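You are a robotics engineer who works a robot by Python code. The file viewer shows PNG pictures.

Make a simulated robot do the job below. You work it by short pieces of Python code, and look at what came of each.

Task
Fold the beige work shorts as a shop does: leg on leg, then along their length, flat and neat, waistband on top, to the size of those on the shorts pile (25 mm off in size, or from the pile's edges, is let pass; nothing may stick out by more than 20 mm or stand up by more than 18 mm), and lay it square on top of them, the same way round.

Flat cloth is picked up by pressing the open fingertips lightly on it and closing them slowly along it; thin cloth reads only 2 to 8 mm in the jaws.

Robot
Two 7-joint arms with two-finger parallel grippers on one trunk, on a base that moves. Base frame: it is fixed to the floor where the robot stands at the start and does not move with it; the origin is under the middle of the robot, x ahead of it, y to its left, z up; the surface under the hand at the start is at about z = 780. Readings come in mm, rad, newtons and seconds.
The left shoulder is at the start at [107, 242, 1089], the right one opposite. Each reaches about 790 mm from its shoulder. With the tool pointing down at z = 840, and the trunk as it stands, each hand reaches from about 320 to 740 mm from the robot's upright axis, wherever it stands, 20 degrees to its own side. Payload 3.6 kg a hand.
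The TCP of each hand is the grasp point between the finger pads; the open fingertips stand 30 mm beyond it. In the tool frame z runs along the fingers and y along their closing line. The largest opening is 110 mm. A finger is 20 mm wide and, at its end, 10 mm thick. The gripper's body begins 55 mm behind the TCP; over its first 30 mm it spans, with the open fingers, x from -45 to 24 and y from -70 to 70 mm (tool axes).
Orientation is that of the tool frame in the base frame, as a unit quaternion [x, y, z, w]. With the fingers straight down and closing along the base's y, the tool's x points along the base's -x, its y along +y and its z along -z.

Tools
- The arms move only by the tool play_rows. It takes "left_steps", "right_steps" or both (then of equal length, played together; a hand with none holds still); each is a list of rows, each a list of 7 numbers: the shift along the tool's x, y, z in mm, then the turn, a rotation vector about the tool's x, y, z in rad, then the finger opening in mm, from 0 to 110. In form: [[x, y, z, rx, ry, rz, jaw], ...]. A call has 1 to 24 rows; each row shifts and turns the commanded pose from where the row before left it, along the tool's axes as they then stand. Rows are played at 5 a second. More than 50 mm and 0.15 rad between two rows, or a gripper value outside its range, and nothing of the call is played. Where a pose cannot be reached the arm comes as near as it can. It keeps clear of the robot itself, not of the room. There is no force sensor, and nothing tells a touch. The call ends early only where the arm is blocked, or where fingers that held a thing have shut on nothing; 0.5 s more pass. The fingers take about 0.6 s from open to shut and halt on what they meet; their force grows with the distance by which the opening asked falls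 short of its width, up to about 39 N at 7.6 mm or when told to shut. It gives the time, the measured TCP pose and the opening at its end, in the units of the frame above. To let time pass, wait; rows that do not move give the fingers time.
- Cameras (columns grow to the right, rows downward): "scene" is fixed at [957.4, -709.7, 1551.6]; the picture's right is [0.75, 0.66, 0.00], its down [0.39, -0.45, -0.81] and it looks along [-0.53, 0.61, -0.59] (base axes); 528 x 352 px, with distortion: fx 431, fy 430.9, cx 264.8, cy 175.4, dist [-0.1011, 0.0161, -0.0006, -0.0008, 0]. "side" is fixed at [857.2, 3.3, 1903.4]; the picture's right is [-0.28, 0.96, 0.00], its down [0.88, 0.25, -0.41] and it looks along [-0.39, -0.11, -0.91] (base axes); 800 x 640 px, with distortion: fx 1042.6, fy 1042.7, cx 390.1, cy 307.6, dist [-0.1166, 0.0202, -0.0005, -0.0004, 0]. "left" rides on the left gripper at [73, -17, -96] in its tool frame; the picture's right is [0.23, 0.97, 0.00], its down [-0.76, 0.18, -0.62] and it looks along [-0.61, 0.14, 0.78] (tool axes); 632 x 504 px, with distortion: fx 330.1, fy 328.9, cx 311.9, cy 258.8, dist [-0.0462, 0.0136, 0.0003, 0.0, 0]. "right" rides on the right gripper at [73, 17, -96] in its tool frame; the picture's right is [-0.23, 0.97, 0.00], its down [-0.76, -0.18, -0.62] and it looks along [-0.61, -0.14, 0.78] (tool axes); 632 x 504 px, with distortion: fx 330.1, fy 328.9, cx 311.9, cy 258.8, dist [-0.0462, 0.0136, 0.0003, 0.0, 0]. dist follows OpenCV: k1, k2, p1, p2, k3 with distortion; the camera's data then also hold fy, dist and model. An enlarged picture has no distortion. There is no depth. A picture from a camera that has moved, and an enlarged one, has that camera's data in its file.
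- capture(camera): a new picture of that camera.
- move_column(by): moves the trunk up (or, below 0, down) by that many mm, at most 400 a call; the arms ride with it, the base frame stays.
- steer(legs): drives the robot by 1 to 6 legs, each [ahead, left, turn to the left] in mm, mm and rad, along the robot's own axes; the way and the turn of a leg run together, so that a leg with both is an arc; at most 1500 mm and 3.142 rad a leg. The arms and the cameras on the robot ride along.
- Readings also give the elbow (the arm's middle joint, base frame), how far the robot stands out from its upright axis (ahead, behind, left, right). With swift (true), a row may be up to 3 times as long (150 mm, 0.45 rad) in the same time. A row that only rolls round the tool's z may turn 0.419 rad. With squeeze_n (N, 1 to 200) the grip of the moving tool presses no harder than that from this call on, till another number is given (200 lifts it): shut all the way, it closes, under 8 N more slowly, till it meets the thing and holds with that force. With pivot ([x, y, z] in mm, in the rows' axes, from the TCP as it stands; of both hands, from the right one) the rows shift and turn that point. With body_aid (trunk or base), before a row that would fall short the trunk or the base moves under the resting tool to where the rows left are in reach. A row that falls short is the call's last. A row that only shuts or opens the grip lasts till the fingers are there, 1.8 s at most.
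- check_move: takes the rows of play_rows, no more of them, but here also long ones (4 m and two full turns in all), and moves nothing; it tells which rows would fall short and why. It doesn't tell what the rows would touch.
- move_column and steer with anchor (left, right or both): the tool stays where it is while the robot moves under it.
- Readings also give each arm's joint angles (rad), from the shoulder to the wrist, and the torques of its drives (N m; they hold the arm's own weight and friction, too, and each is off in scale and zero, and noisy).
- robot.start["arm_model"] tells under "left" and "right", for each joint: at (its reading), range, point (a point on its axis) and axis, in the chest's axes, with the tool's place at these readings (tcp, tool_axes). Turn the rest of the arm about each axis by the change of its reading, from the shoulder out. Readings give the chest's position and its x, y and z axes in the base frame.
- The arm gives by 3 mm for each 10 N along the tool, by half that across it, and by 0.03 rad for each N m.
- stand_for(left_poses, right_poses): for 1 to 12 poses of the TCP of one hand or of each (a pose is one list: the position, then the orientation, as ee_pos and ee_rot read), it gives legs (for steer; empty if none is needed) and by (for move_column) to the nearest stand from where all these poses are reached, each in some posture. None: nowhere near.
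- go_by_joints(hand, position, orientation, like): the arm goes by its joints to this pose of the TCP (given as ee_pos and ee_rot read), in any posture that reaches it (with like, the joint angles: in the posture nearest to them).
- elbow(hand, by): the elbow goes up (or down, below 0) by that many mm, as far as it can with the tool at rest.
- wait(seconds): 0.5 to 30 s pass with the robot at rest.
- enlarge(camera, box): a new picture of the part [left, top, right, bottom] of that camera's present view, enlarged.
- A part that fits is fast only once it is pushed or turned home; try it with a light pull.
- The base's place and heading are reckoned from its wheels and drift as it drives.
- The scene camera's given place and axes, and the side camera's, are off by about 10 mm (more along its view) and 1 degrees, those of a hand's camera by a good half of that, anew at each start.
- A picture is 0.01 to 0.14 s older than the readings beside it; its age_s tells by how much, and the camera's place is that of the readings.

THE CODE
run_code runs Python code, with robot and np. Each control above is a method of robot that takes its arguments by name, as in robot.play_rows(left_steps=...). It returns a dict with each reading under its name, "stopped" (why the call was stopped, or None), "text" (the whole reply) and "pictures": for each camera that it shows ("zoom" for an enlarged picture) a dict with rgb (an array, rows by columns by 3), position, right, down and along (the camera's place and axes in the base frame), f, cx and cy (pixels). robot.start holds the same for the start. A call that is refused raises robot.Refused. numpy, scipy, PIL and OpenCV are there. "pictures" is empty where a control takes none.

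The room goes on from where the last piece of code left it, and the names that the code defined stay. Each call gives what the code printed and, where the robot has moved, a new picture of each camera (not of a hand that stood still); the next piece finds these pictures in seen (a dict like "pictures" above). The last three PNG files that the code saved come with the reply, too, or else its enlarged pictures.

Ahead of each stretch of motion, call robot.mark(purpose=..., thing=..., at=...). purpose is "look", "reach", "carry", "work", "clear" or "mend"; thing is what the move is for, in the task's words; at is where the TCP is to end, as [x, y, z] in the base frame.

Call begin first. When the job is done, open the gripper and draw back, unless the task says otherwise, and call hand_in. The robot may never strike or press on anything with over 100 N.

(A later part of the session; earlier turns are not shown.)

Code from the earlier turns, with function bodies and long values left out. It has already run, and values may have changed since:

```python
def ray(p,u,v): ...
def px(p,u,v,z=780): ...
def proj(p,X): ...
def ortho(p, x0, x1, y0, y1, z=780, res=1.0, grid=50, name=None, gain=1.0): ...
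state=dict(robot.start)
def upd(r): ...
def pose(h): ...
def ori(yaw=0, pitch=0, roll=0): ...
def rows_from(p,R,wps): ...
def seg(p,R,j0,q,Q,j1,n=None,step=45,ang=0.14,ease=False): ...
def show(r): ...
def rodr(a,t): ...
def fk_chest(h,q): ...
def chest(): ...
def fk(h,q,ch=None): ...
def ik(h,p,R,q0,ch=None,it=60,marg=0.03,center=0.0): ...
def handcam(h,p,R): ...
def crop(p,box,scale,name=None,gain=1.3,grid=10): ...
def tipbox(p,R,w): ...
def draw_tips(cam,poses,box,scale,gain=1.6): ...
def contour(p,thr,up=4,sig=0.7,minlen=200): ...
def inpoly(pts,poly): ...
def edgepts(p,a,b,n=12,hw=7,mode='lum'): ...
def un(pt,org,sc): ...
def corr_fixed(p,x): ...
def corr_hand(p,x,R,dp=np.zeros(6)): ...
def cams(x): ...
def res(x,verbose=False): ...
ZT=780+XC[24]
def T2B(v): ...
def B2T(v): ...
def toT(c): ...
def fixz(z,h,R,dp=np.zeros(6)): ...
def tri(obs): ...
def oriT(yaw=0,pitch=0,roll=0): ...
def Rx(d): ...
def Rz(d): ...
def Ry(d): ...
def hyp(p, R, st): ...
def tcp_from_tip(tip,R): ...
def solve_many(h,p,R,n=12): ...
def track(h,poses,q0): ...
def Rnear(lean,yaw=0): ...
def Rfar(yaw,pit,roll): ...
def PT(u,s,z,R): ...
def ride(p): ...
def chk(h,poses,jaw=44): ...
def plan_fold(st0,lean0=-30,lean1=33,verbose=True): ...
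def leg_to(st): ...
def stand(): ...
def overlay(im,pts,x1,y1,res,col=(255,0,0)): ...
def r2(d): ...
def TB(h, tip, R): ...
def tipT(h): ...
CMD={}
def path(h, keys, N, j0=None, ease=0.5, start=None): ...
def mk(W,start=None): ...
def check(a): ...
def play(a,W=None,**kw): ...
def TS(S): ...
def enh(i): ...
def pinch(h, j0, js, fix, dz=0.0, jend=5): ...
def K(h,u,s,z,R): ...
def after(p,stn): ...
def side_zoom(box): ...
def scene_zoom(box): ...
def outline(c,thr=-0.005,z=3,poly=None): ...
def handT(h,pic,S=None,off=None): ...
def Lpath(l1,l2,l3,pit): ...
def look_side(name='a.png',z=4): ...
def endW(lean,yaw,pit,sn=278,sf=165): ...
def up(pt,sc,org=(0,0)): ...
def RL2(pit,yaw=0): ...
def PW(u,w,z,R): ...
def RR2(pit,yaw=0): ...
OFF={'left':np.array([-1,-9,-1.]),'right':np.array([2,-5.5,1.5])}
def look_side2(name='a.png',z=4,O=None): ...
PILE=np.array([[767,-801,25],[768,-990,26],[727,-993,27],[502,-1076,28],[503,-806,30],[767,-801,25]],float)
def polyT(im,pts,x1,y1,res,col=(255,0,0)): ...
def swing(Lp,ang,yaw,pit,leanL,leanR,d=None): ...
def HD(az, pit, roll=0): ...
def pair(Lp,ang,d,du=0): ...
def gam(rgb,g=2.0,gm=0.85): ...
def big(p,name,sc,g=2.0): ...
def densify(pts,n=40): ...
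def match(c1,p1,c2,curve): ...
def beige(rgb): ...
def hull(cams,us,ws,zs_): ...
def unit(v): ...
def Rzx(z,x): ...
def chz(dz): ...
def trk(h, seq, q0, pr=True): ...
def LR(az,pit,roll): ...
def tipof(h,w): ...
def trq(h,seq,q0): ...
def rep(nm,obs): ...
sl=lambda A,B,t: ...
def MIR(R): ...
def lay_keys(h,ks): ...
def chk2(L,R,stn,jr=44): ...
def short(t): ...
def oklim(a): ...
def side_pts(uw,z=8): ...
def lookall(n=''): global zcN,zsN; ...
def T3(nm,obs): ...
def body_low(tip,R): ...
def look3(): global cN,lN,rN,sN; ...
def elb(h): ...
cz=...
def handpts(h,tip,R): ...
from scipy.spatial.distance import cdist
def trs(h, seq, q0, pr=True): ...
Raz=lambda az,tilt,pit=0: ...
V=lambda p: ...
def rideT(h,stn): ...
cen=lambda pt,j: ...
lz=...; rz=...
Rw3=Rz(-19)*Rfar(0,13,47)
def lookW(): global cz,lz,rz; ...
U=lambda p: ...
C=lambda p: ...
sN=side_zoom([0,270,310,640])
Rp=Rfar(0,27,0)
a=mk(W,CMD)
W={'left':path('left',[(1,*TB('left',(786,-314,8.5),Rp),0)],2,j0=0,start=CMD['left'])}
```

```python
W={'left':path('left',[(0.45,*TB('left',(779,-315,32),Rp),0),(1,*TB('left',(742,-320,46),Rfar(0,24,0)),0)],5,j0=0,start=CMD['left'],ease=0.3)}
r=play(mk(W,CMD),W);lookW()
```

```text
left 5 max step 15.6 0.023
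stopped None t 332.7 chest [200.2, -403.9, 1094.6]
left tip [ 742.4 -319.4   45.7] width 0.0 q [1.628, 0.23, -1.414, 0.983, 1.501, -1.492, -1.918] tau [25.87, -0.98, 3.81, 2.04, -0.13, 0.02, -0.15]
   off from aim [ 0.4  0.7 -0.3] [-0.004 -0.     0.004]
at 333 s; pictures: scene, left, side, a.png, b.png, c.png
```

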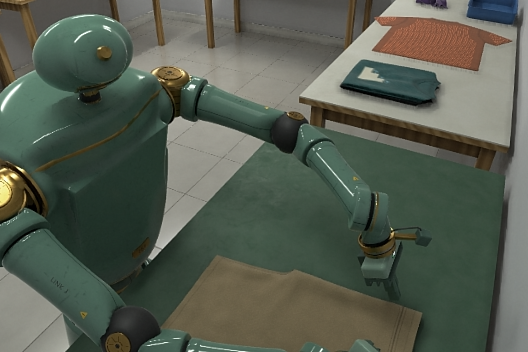

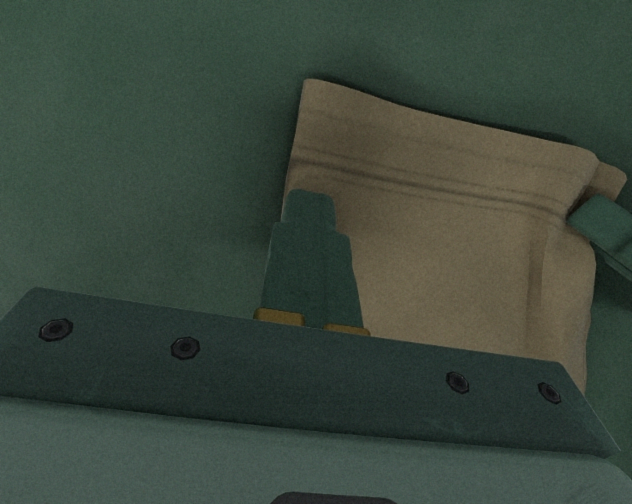

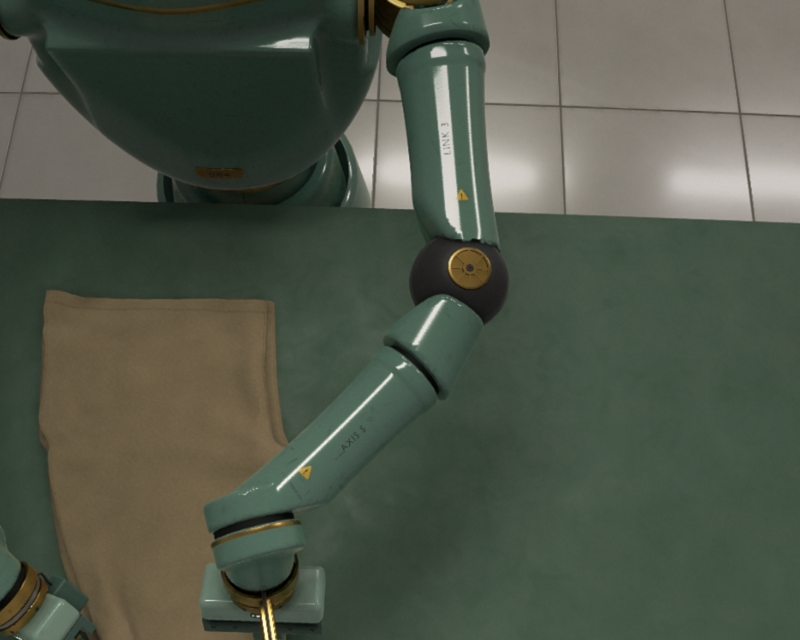

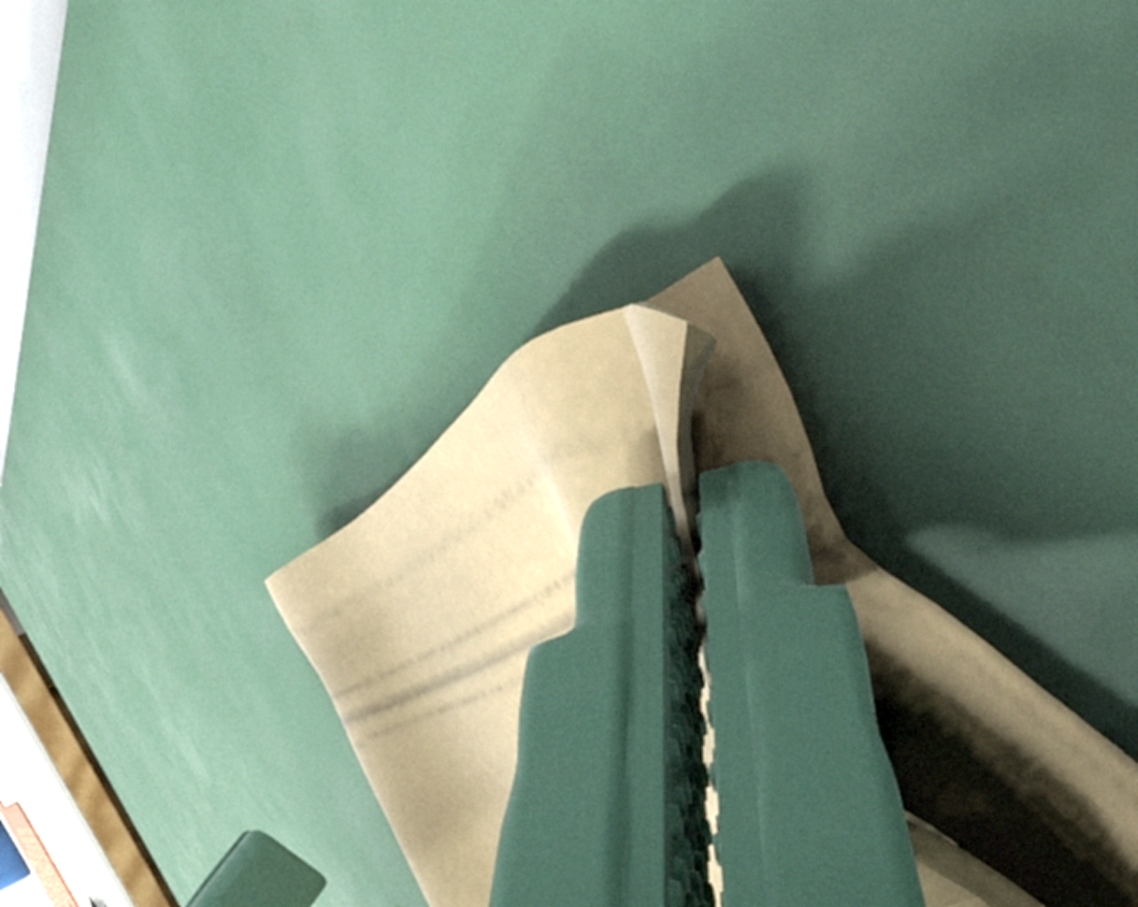

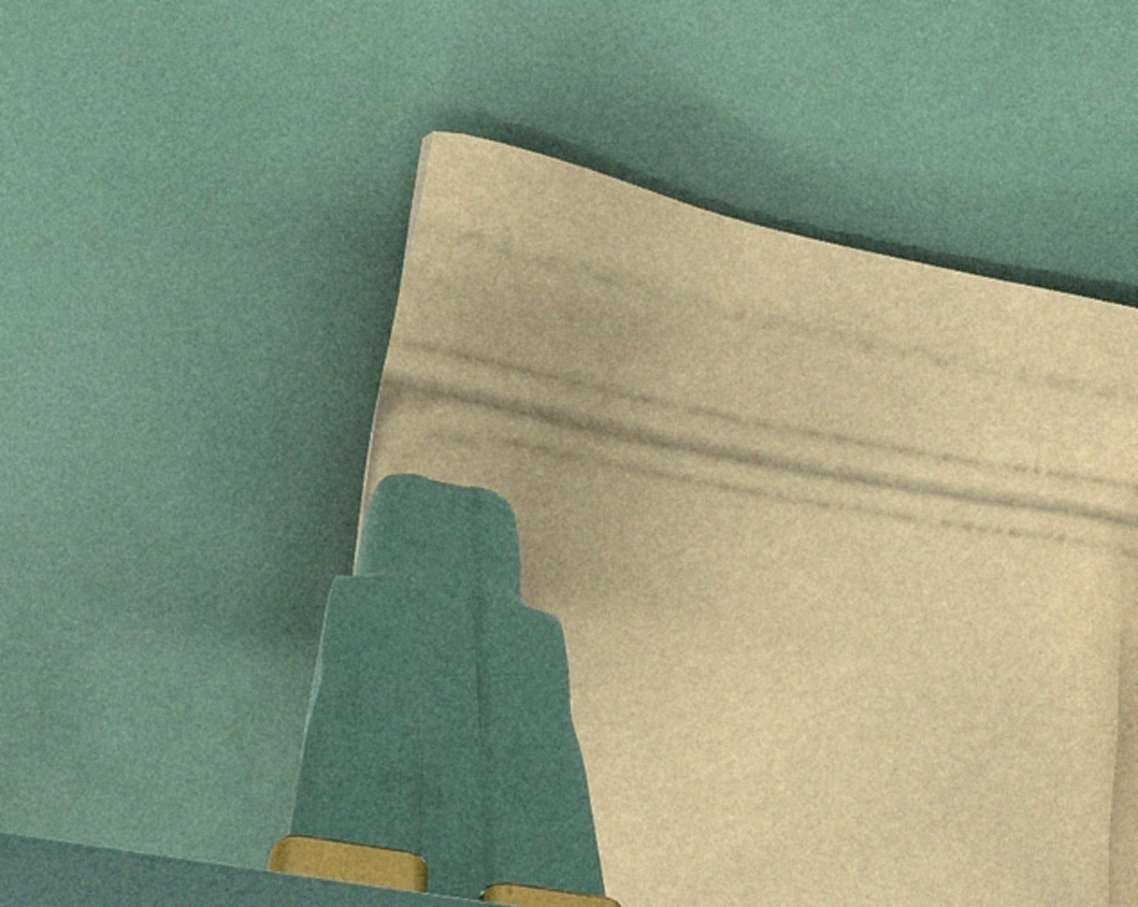

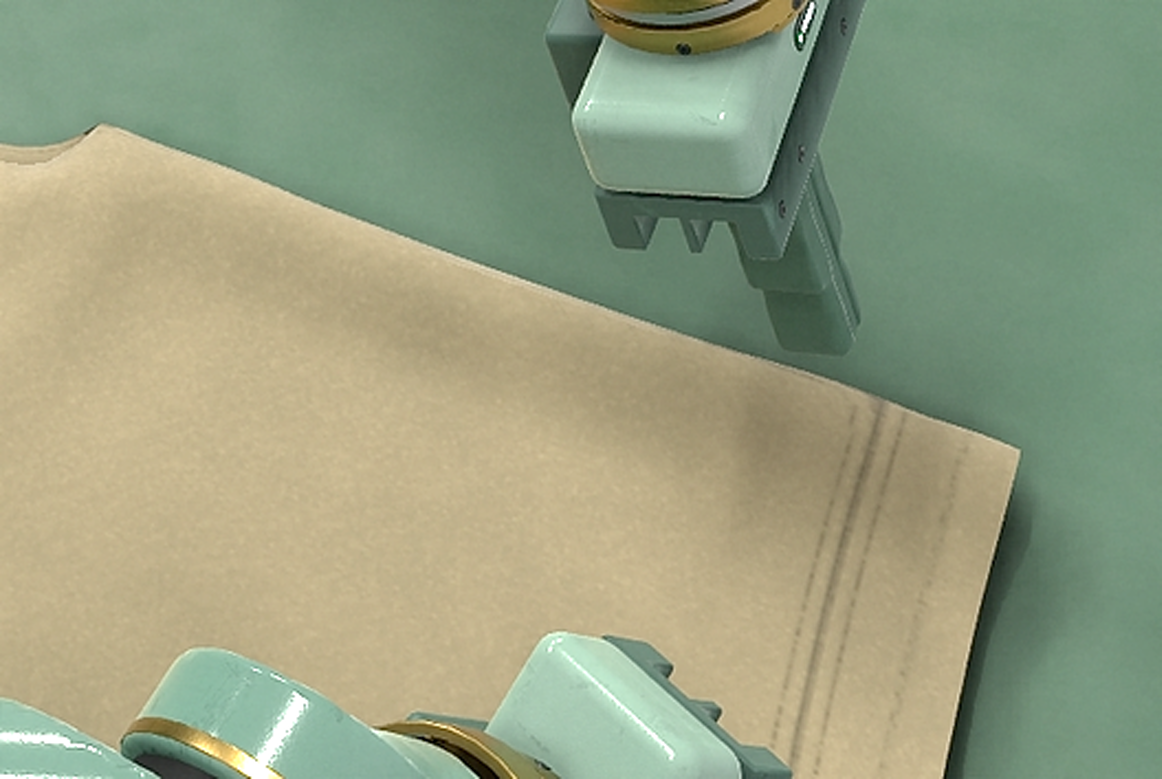

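```python
U=lambda p:up(p,1.8);C=lambda p:up(p,2.2)
T3('top r-l',[(rz,U((266,582))),(lz,U((434,132)))])
T3('top r-c',[(rz,U((266,582))),(cz,C((1021,451)))])
T3('top l-c',[(lz,U((434,132))),(cz,C((1021,451)))])
T3('seam r-c',[(rz,U((344,722))),(cz,C((880,398)))])
T3('seam r-l',[(rz,U((344,722))),(lz,U((400,384)))])
for w in(-315,-325): 
    o=np.array(rz['position'])
    print(w,[ (o+ray(rz,*U(p))[0]*(w-o[1])/ray(rz,*U(p))[0][1]-[0,0,ZT]).round()[[0,2]] for p in[(266,582),(300,650),(344,722),(380,800),(428,905)]])
rfull=handT('right',robot.capture(camera='right')['pictures']['right']);big(rfull,'a.png',1.8,2.2)
```

```text
top r-l [ 801. -307.   25.] [4.4, 7.9]
top r-c [ 800. -327.   31.] [3.7, 2.6]
top l-c [ 802. -308.    9.] [7.2, 3.0]
seam r-c [ 762. -325.   29.] [7.1, 5.0]
seam r-l [ 764. -310.   24.] [1.3, 2.1]
-315 [array([803.,  27.]), array([785.,  27.]), array([765.,  26.]), array([744.,  27.]), array([715.,  28.])]
-325 [array([802.,  30.]), array([785.,  30.]), array([765.,  29.]), array([745.,  30.]), array([717.,  31.])]
at 333 s; pictures: a.png
```

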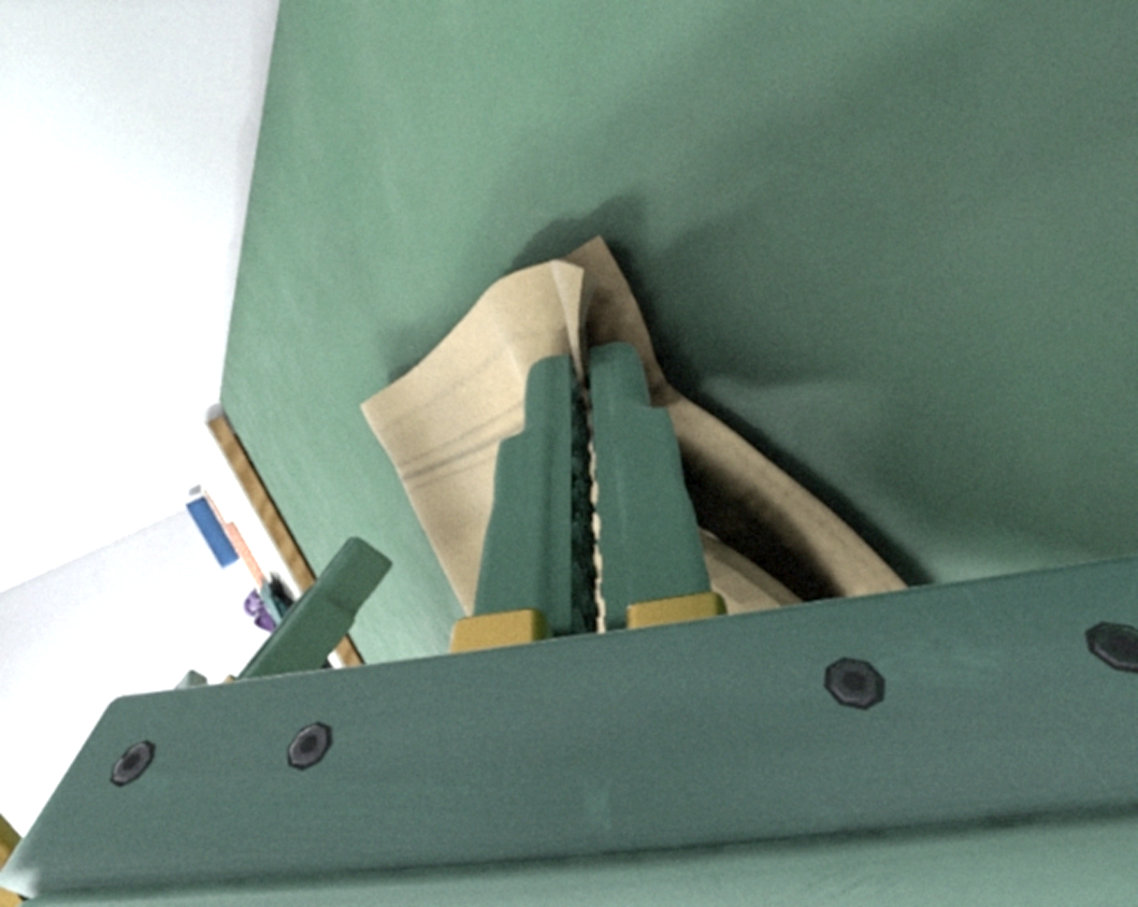

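```python
def dabs(h,spots,lift=26,hold=1,j=0):
    # spots: (u,w,z_press,R)
    out=[];prev=None
    for u,w,z,R in spots:
        if prev is not None:
            out.append((*TB(h,(prev[0]*0.85+u*0.15,prev[1]*0.85+w*0.15,prev[2]+lift*0.75),sl(prev[3],R,0.25)),j))
            out.append((*TB(h,(prev[0]*0.15+u*0.85,w-2,z+lift),sl(prev[3],R,0.8)),j))
        out.append((*TB(h,(u,w-1,z+9),R),j))
        out+= [(*TB(h,(u,w,z),R),j)]*(1+hold)
        prev=(u,w,z,R)
    return out
zp=lambda p:3.6+10*np.sin(np.radians(p))
sp=[(u,w,zp(p),Rfar(0,p,0)) for u,w,p in[(752,-317,21),(715,-319,15),(678,-322,9),(640,-324,3)]]
W={'left':[(*TB('left',(749,-319,32),Rfar(0,22,0)),0)]+dabs('left',sp)}
a=mk(W,CMD)
if oklim(a) and check(a):
    r=play(a,W);lookW()
```

```text
left 19 max step 25.8 0.058
every row is in reach
stopped None t 336.7 chest [200.0, -404.0, 1094.6]
left tip [ 641.  -323.6    4.8] width 0.0 q [1.569, 0.283, -1.408, 1.131, 1.857, -1.834, -1.73] tau [22.14, 0.61, 3.43, 1.88, -0.04, -0.06, -0.09]
   off from aim [1.  0.4 0.7] [-0.    -0.     0.001]
at 337 s; pictures: scene, left, side, a.png, b.png, c.png
```

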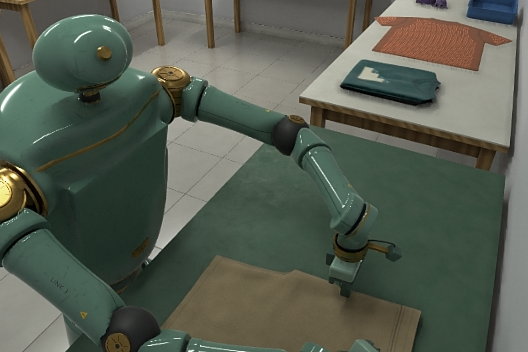

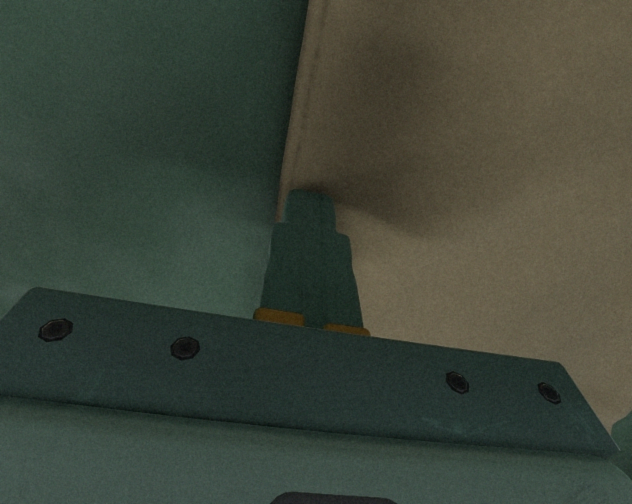

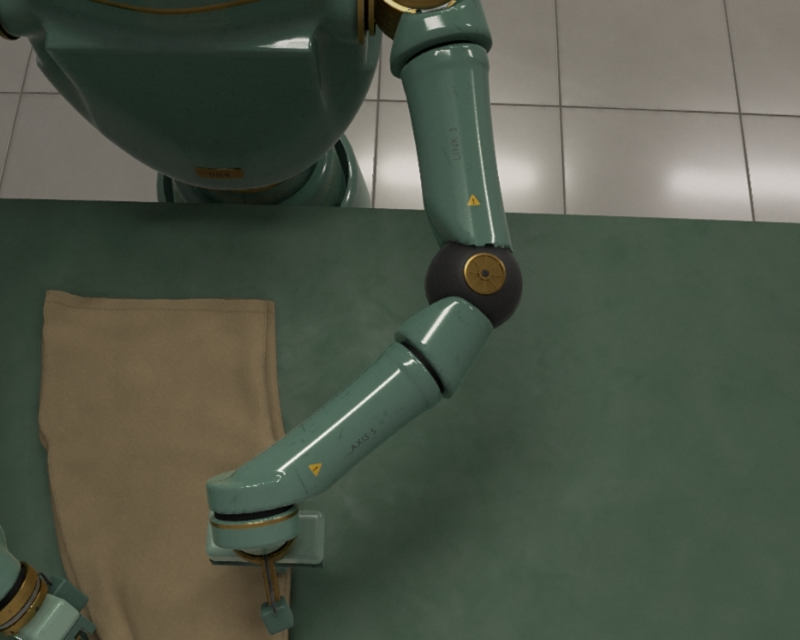

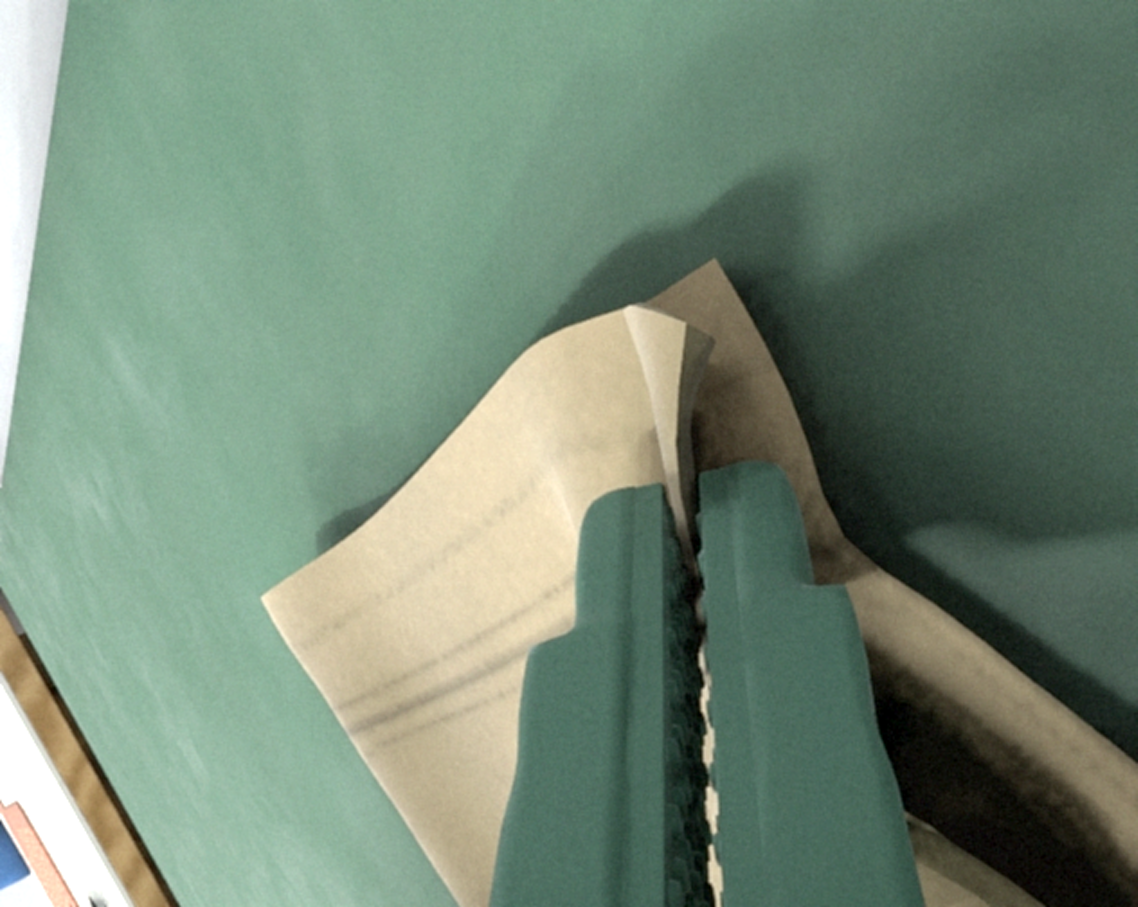

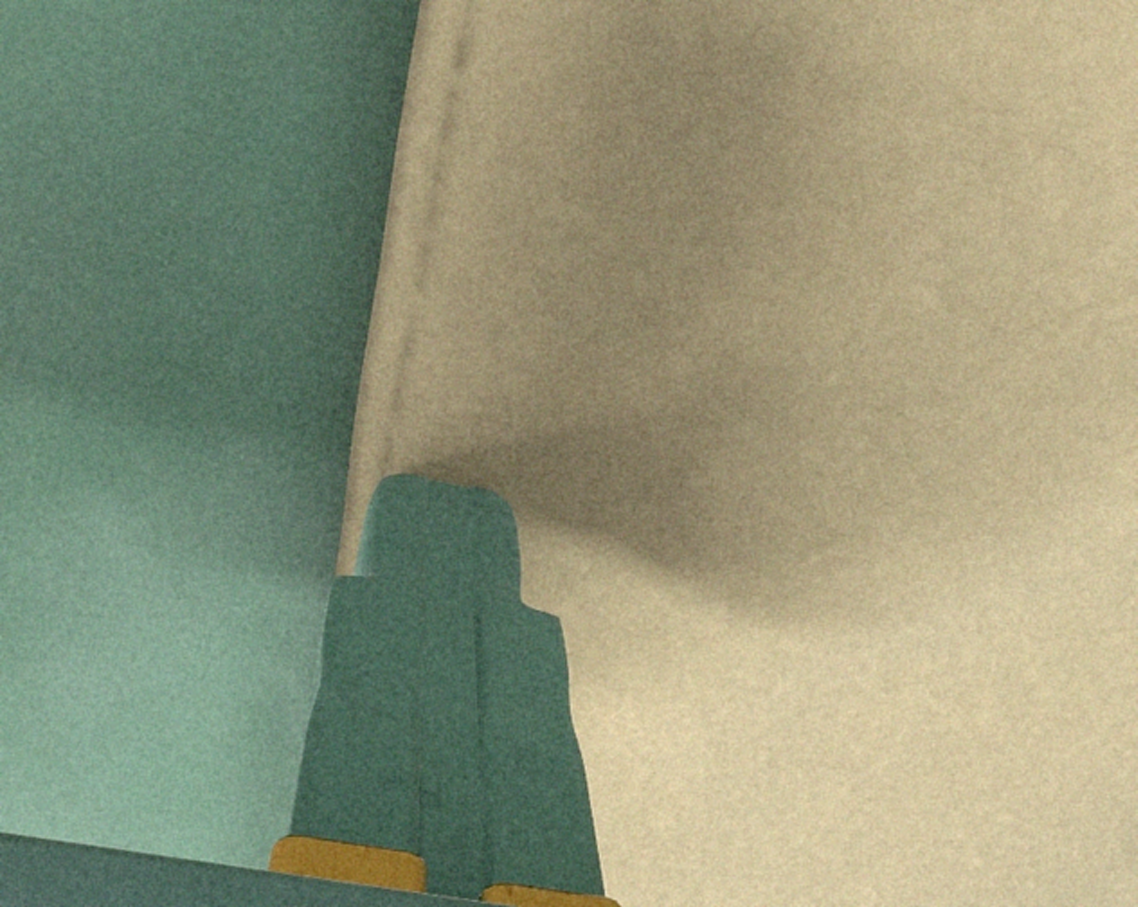

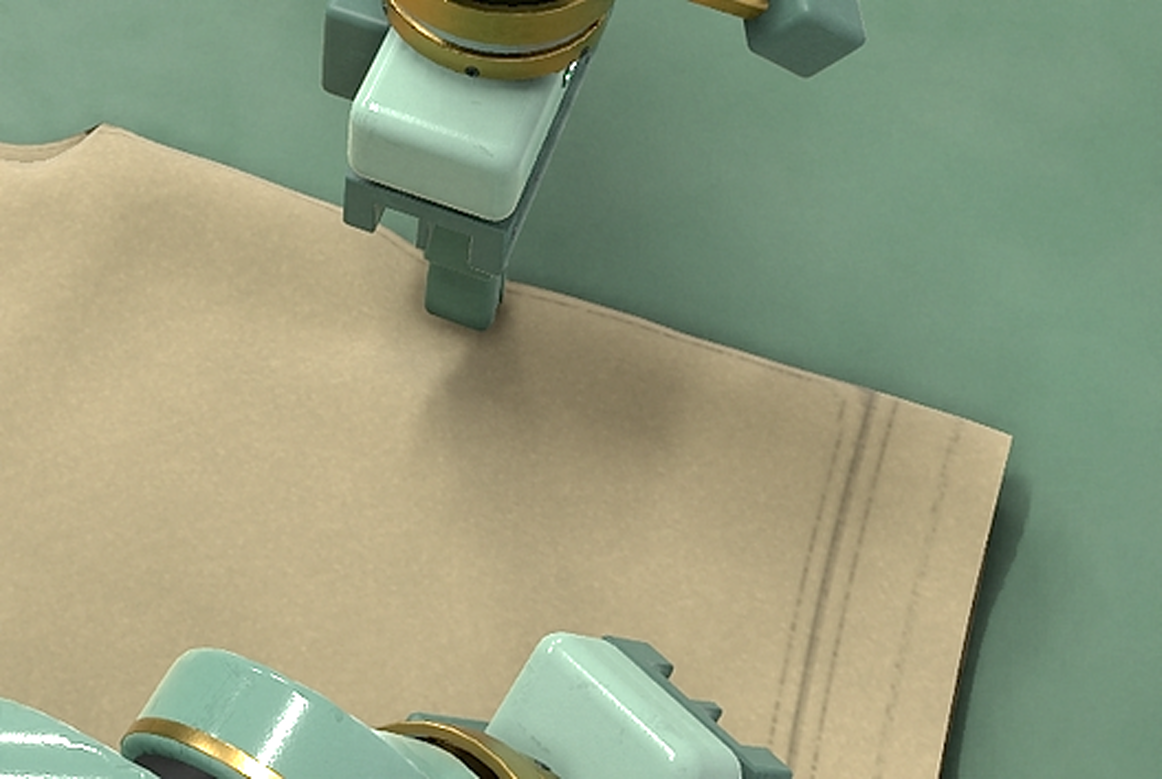

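```python
R0_=Rfar(0,0,0)
sp=[(640,-324,3.0,Rfar(0,3,0)),(602,-325,2.4,R0_),(564,-327,2.2,R0_),(528,-330,2.2,R0_)]
W={'left':dabs('left',sp)[2:]}
W['left']=[(*TB('left',(640,-324,2.8),Rfar(0,3,0)),0)]+W['left'][1:]
a=mk(W,CMD)
if oklim(a) and check(a):
    r=play(a,W)
    Rw4=Rz(-17)*Rfar(0,13,50)
    R1_=path('right',[(1,*TB('right',(773,-476,19),Rw4),0)],2,j0=0,start=CMD['right'])
    pr,Qr=R1_[-1][:2]
    R2=[(pr+Qr.apply([0,-(j-3)/2,0]),Qr,j) for j in (11,18)]
    tr=tipof('right',R2[-1])
    R3=path('right',[(0.5,*TB('right',tr+[-12,-26,3],Rw4),20),(1,*TB('right',tr+[-28,-48,36],Rz(-10)*Rfar(0,20,40)),20)],6,j0=18,start=R2[-1][:2],ease=0.3)
    WR=R1_+R2+R3
    WL=[(*CMD['left'],0)]*7+path('left',[(1,*TB('left',(530,-334,45),R0_),0)],3,j0=0,start=CMD['left'])
    W={'left':WL,'right':WR};a=mk(W,CMD)
    robot.mark(purpose='clear',thing='beige work shorts: waist corner',at=list(map(float,WR[-1][0])))
    if oklim(a) and check(a):
        r=play(a,W);lookall()
        rz=handT('right',robot.enlarge(camera='right',box=[130,60,450,320])['pictures']['zoom']);big(rz,'b.png',1.8,2.2)
```

```text
left 16 max step 27.6 0.029
every row is in reach
stopped None t 340.2 chest [200.4, -404.0, 1093.6]
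left tip [ 528.6 -329.8    4.9] width 0.0 q [1.574, 0.478, -1.51, 1.684, 1.944, -1.871, -1.34] tau [15.9, 0.34, 2.9, 1.92, 0.15, 0.09, -0.05]
   off from aim [0.5 0.3 2.7] [ 0.    -0.004  0.005]
left 10 max step 17.9 0.0
right 10 max step 15.8 0.077
every row is in reach
stopped None t 342.9 chest [200.6, -403.9, 1093.8]
left tip [ 530.1 -333.6   45. ] width 0.0 q [1.665, 0.471, -1.506, 1.696, 2.061, -1.93, -1.295] tau [21.18, 0.85, 4.69, 1.54, 0.0, -0.01, -0.13]
   off from aim [ 0.1  0.3 -0. ] [0.002 0.    0.003]
right tip [ 746.4 -518.4   60.6] width 18.5 q [1.302, 0.305, -0.787, 1.08, -2.361, 1.288, 0.391] tau [18.78, 0.82, 4.77, 4.06, 0.18, -0.59, -0.04]
   off from aim [ 0.1  1.  -0.1] [-0.001  0.001  0.001]
at 343 s; pictures: scene, right, left, side, a.png, c.png, b.png
```

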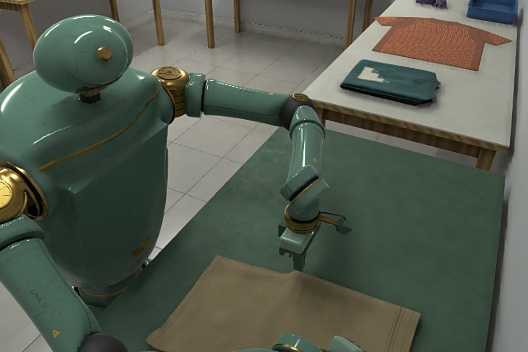

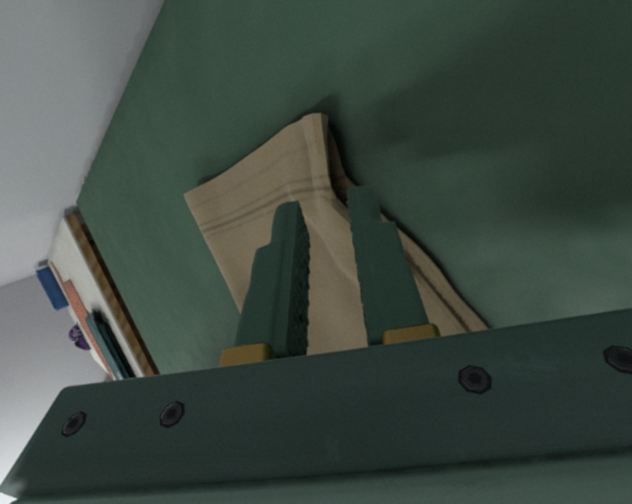

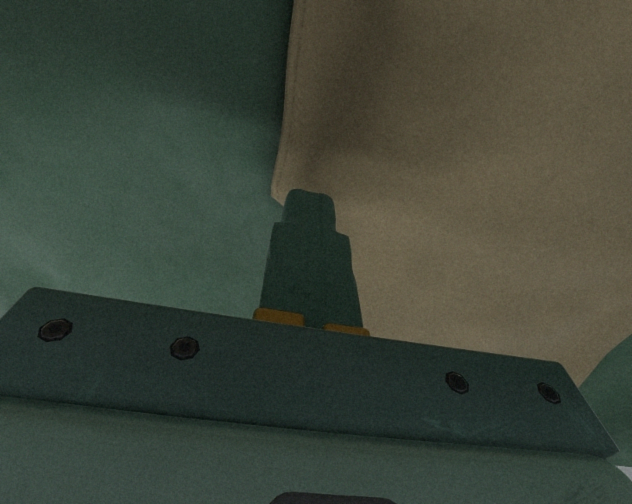

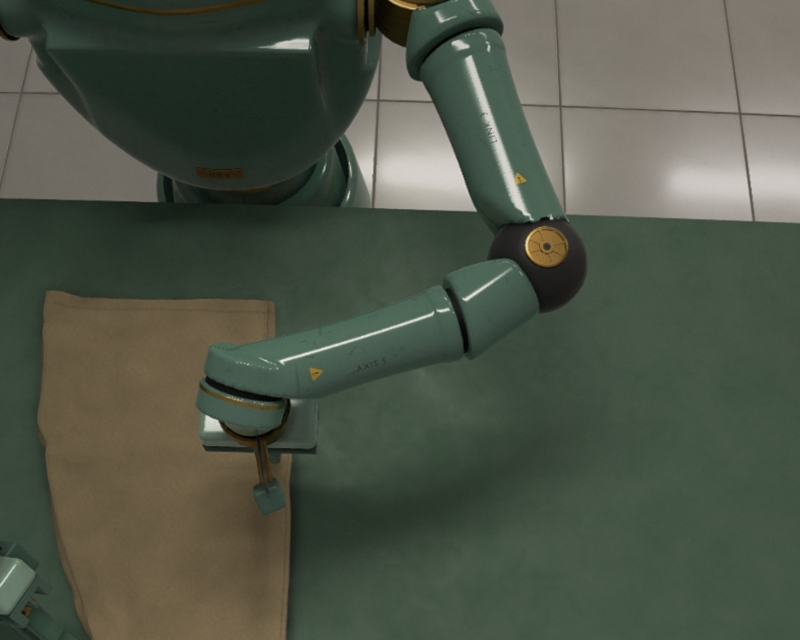

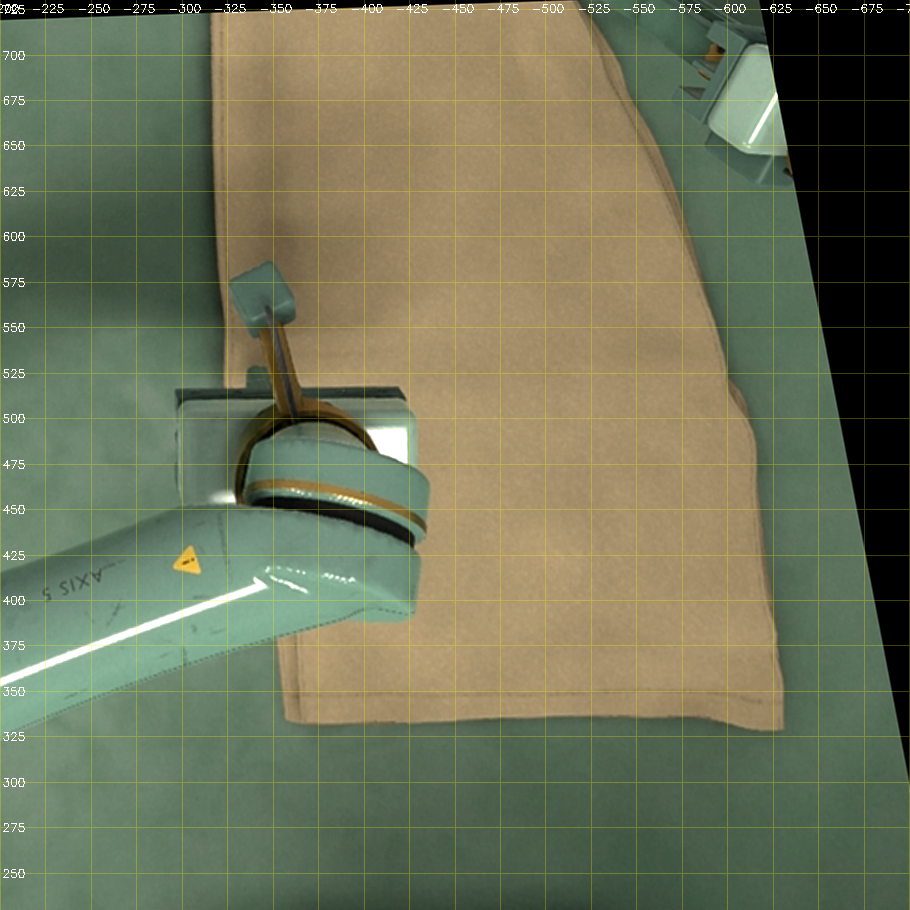

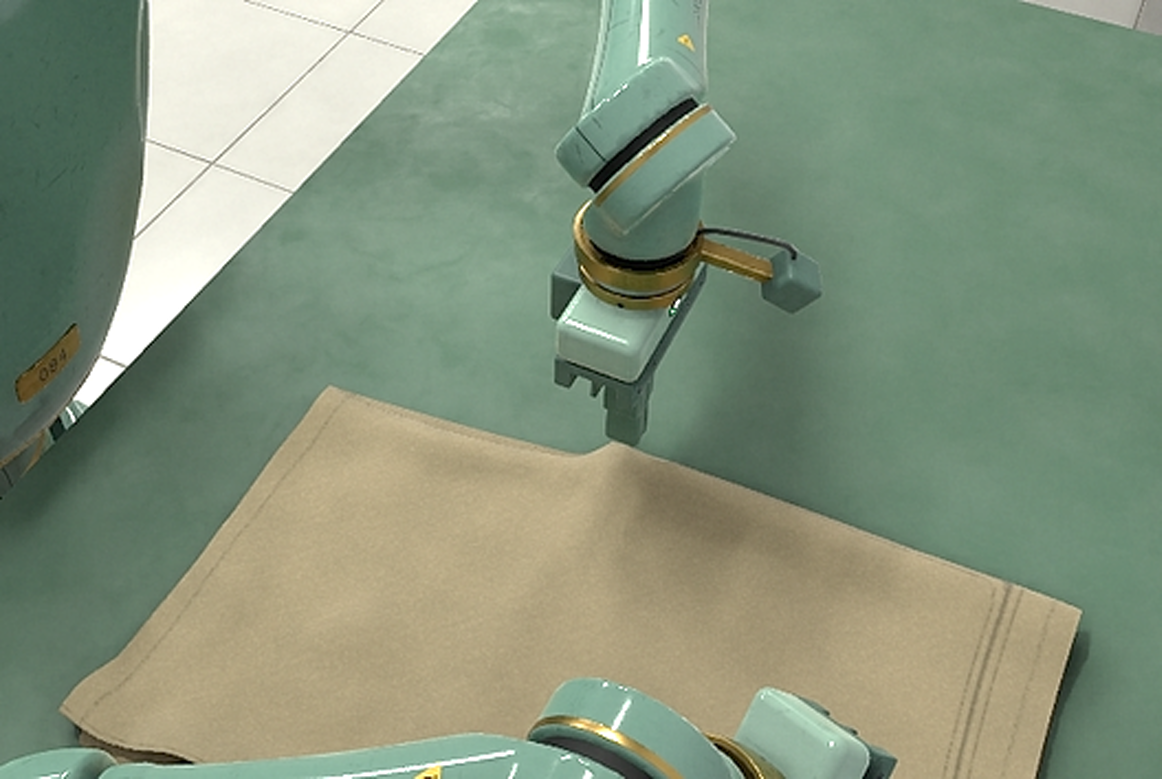

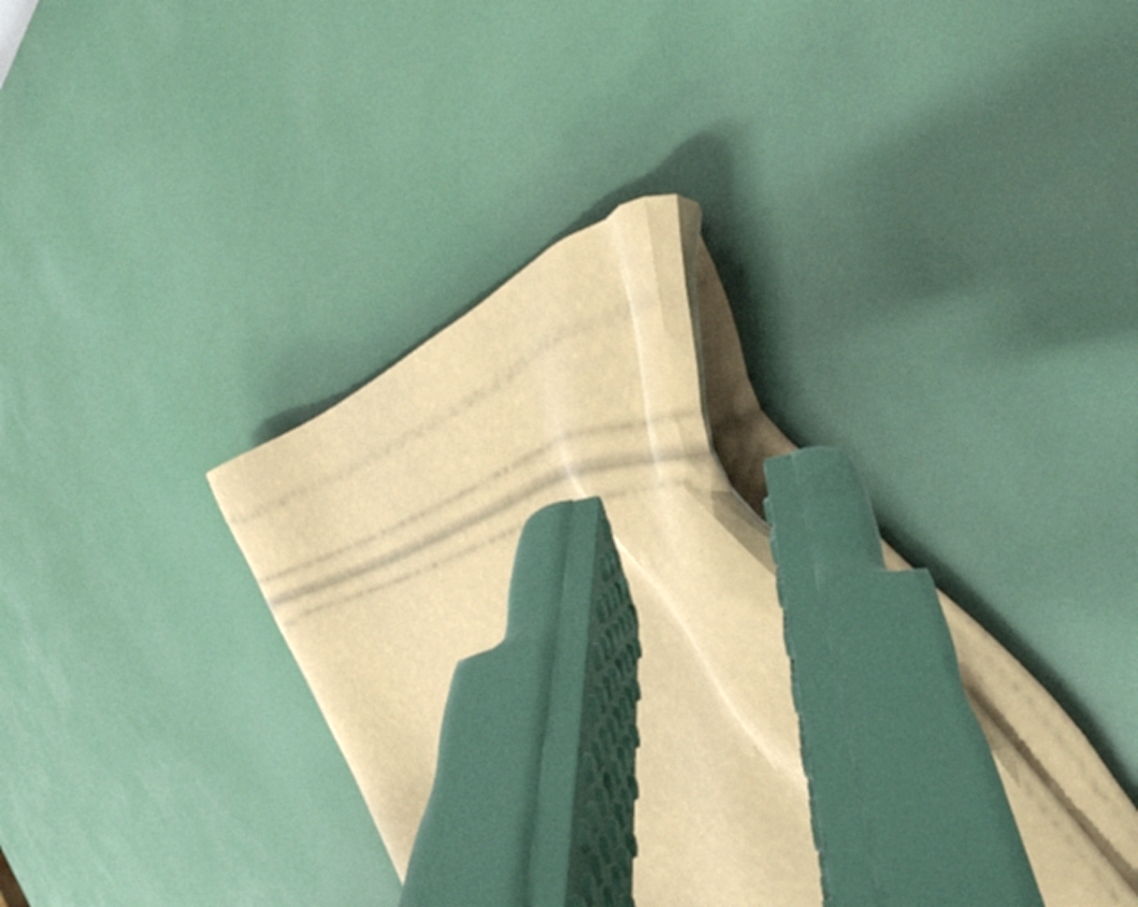

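```python
import inspect
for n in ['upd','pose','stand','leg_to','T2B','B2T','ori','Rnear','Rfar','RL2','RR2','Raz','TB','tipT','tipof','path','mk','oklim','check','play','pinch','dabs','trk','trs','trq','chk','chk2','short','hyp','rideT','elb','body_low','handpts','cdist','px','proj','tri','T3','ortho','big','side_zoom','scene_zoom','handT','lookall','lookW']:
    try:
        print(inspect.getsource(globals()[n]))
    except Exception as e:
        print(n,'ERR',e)
print(OFF, PILE)
lookall()
```

```text
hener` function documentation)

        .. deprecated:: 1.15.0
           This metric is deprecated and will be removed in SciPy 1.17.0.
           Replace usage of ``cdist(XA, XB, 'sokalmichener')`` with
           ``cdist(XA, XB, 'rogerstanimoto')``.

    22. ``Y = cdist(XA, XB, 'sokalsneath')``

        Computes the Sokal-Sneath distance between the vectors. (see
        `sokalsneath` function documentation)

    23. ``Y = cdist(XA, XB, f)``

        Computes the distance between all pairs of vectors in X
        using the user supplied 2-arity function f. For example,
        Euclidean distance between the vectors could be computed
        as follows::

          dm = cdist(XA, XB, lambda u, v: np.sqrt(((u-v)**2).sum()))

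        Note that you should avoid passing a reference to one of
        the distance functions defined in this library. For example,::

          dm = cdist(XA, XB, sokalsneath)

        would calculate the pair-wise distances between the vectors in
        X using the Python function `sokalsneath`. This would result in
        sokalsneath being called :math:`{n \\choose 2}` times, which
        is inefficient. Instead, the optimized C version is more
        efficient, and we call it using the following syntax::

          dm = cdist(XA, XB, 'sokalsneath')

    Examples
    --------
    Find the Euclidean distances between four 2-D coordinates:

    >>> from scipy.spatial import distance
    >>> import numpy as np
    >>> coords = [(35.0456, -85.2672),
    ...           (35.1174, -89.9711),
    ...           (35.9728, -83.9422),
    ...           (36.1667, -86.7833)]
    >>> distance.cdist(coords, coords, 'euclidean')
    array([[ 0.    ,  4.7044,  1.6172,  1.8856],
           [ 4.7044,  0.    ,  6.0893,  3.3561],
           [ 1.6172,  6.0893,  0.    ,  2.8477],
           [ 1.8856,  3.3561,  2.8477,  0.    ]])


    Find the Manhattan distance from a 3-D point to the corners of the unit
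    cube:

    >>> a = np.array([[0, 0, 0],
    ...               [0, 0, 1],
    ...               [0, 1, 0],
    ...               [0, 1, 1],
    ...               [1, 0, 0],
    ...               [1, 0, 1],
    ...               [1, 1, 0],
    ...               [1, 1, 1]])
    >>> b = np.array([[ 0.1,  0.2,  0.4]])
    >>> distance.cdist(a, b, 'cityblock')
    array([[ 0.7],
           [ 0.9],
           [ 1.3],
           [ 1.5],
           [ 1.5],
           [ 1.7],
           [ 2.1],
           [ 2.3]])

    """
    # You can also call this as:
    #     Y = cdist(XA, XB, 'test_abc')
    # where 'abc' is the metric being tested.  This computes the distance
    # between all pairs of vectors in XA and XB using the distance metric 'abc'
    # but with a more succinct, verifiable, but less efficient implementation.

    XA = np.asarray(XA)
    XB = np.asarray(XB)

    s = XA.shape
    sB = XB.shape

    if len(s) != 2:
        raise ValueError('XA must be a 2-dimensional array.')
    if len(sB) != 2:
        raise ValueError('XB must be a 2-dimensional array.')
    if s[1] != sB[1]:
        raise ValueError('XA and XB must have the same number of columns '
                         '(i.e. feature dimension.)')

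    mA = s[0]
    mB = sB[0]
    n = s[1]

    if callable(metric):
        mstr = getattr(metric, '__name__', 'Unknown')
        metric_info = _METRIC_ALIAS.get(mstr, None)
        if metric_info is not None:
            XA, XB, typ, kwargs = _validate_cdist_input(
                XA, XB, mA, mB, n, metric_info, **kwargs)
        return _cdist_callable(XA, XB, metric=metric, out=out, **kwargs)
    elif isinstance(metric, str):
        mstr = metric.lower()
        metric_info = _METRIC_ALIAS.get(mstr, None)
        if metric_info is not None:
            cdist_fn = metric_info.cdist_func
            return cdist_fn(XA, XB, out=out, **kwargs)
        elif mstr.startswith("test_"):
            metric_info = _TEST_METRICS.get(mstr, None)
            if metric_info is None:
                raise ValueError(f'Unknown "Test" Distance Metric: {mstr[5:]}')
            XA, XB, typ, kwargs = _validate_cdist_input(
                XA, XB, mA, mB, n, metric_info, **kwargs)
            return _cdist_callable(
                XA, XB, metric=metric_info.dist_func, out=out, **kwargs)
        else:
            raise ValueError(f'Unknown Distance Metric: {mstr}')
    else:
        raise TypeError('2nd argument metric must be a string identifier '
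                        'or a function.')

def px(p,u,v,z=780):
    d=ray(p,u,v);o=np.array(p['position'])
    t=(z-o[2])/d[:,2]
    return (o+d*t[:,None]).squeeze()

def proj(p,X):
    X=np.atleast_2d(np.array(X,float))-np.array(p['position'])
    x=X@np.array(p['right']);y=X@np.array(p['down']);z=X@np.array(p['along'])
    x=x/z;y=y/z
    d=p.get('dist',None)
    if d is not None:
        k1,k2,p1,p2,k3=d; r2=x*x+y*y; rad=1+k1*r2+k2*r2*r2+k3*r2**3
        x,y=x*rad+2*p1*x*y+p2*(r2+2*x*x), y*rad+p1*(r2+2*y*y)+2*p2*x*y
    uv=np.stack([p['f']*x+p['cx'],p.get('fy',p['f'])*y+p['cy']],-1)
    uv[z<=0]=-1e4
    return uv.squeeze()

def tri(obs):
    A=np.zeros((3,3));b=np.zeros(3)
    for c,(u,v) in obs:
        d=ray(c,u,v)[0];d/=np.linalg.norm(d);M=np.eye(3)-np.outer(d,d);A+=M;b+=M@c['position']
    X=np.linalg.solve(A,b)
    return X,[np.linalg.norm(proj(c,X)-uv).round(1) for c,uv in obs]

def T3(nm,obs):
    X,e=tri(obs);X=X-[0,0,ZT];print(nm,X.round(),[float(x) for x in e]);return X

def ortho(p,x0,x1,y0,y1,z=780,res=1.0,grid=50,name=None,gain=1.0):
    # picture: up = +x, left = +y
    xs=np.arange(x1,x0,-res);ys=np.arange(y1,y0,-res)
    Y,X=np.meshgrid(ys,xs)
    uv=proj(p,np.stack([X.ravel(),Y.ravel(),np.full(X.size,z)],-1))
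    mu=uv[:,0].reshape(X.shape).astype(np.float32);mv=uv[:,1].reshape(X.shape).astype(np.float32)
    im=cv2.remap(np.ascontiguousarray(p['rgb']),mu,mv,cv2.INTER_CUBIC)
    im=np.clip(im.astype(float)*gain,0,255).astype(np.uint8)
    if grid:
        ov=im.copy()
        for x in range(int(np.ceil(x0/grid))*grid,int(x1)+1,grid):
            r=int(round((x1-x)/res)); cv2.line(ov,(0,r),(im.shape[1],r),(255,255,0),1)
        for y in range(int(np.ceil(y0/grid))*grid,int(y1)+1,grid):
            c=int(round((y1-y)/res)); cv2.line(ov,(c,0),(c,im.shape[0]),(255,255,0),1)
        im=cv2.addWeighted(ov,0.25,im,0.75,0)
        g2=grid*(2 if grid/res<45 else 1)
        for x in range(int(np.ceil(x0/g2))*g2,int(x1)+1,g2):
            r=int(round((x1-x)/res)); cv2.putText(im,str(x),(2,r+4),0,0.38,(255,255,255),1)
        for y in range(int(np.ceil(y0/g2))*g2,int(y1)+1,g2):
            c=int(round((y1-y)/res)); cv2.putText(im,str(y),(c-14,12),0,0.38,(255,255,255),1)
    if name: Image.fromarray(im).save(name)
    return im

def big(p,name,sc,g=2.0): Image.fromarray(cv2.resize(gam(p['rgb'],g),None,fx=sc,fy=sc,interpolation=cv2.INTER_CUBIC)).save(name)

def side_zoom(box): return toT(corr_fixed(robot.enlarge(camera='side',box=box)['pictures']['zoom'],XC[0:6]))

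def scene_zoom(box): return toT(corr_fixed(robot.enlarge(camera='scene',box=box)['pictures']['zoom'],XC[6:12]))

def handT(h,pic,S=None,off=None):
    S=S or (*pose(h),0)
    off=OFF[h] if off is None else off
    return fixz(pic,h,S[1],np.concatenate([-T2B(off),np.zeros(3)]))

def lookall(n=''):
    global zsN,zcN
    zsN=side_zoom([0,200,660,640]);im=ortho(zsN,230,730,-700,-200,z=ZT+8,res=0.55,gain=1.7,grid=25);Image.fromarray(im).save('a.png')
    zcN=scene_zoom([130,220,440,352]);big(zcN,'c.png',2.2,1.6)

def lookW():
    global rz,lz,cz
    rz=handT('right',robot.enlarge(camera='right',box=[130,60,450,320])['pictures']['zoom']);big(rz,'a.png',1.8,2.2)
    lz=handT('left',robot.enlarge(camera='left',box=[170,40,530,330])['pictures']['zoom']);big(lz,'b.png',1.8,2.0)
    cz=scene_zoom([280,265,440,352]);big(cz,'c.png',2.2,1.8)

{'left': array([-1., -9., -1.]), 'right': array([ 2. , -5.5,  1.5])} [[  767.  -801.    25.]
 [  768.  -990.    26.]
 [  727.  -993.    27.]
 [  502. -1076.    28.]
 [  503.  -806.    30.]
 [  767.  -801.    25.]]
at 343 s; pictures: a.png, c.png
```

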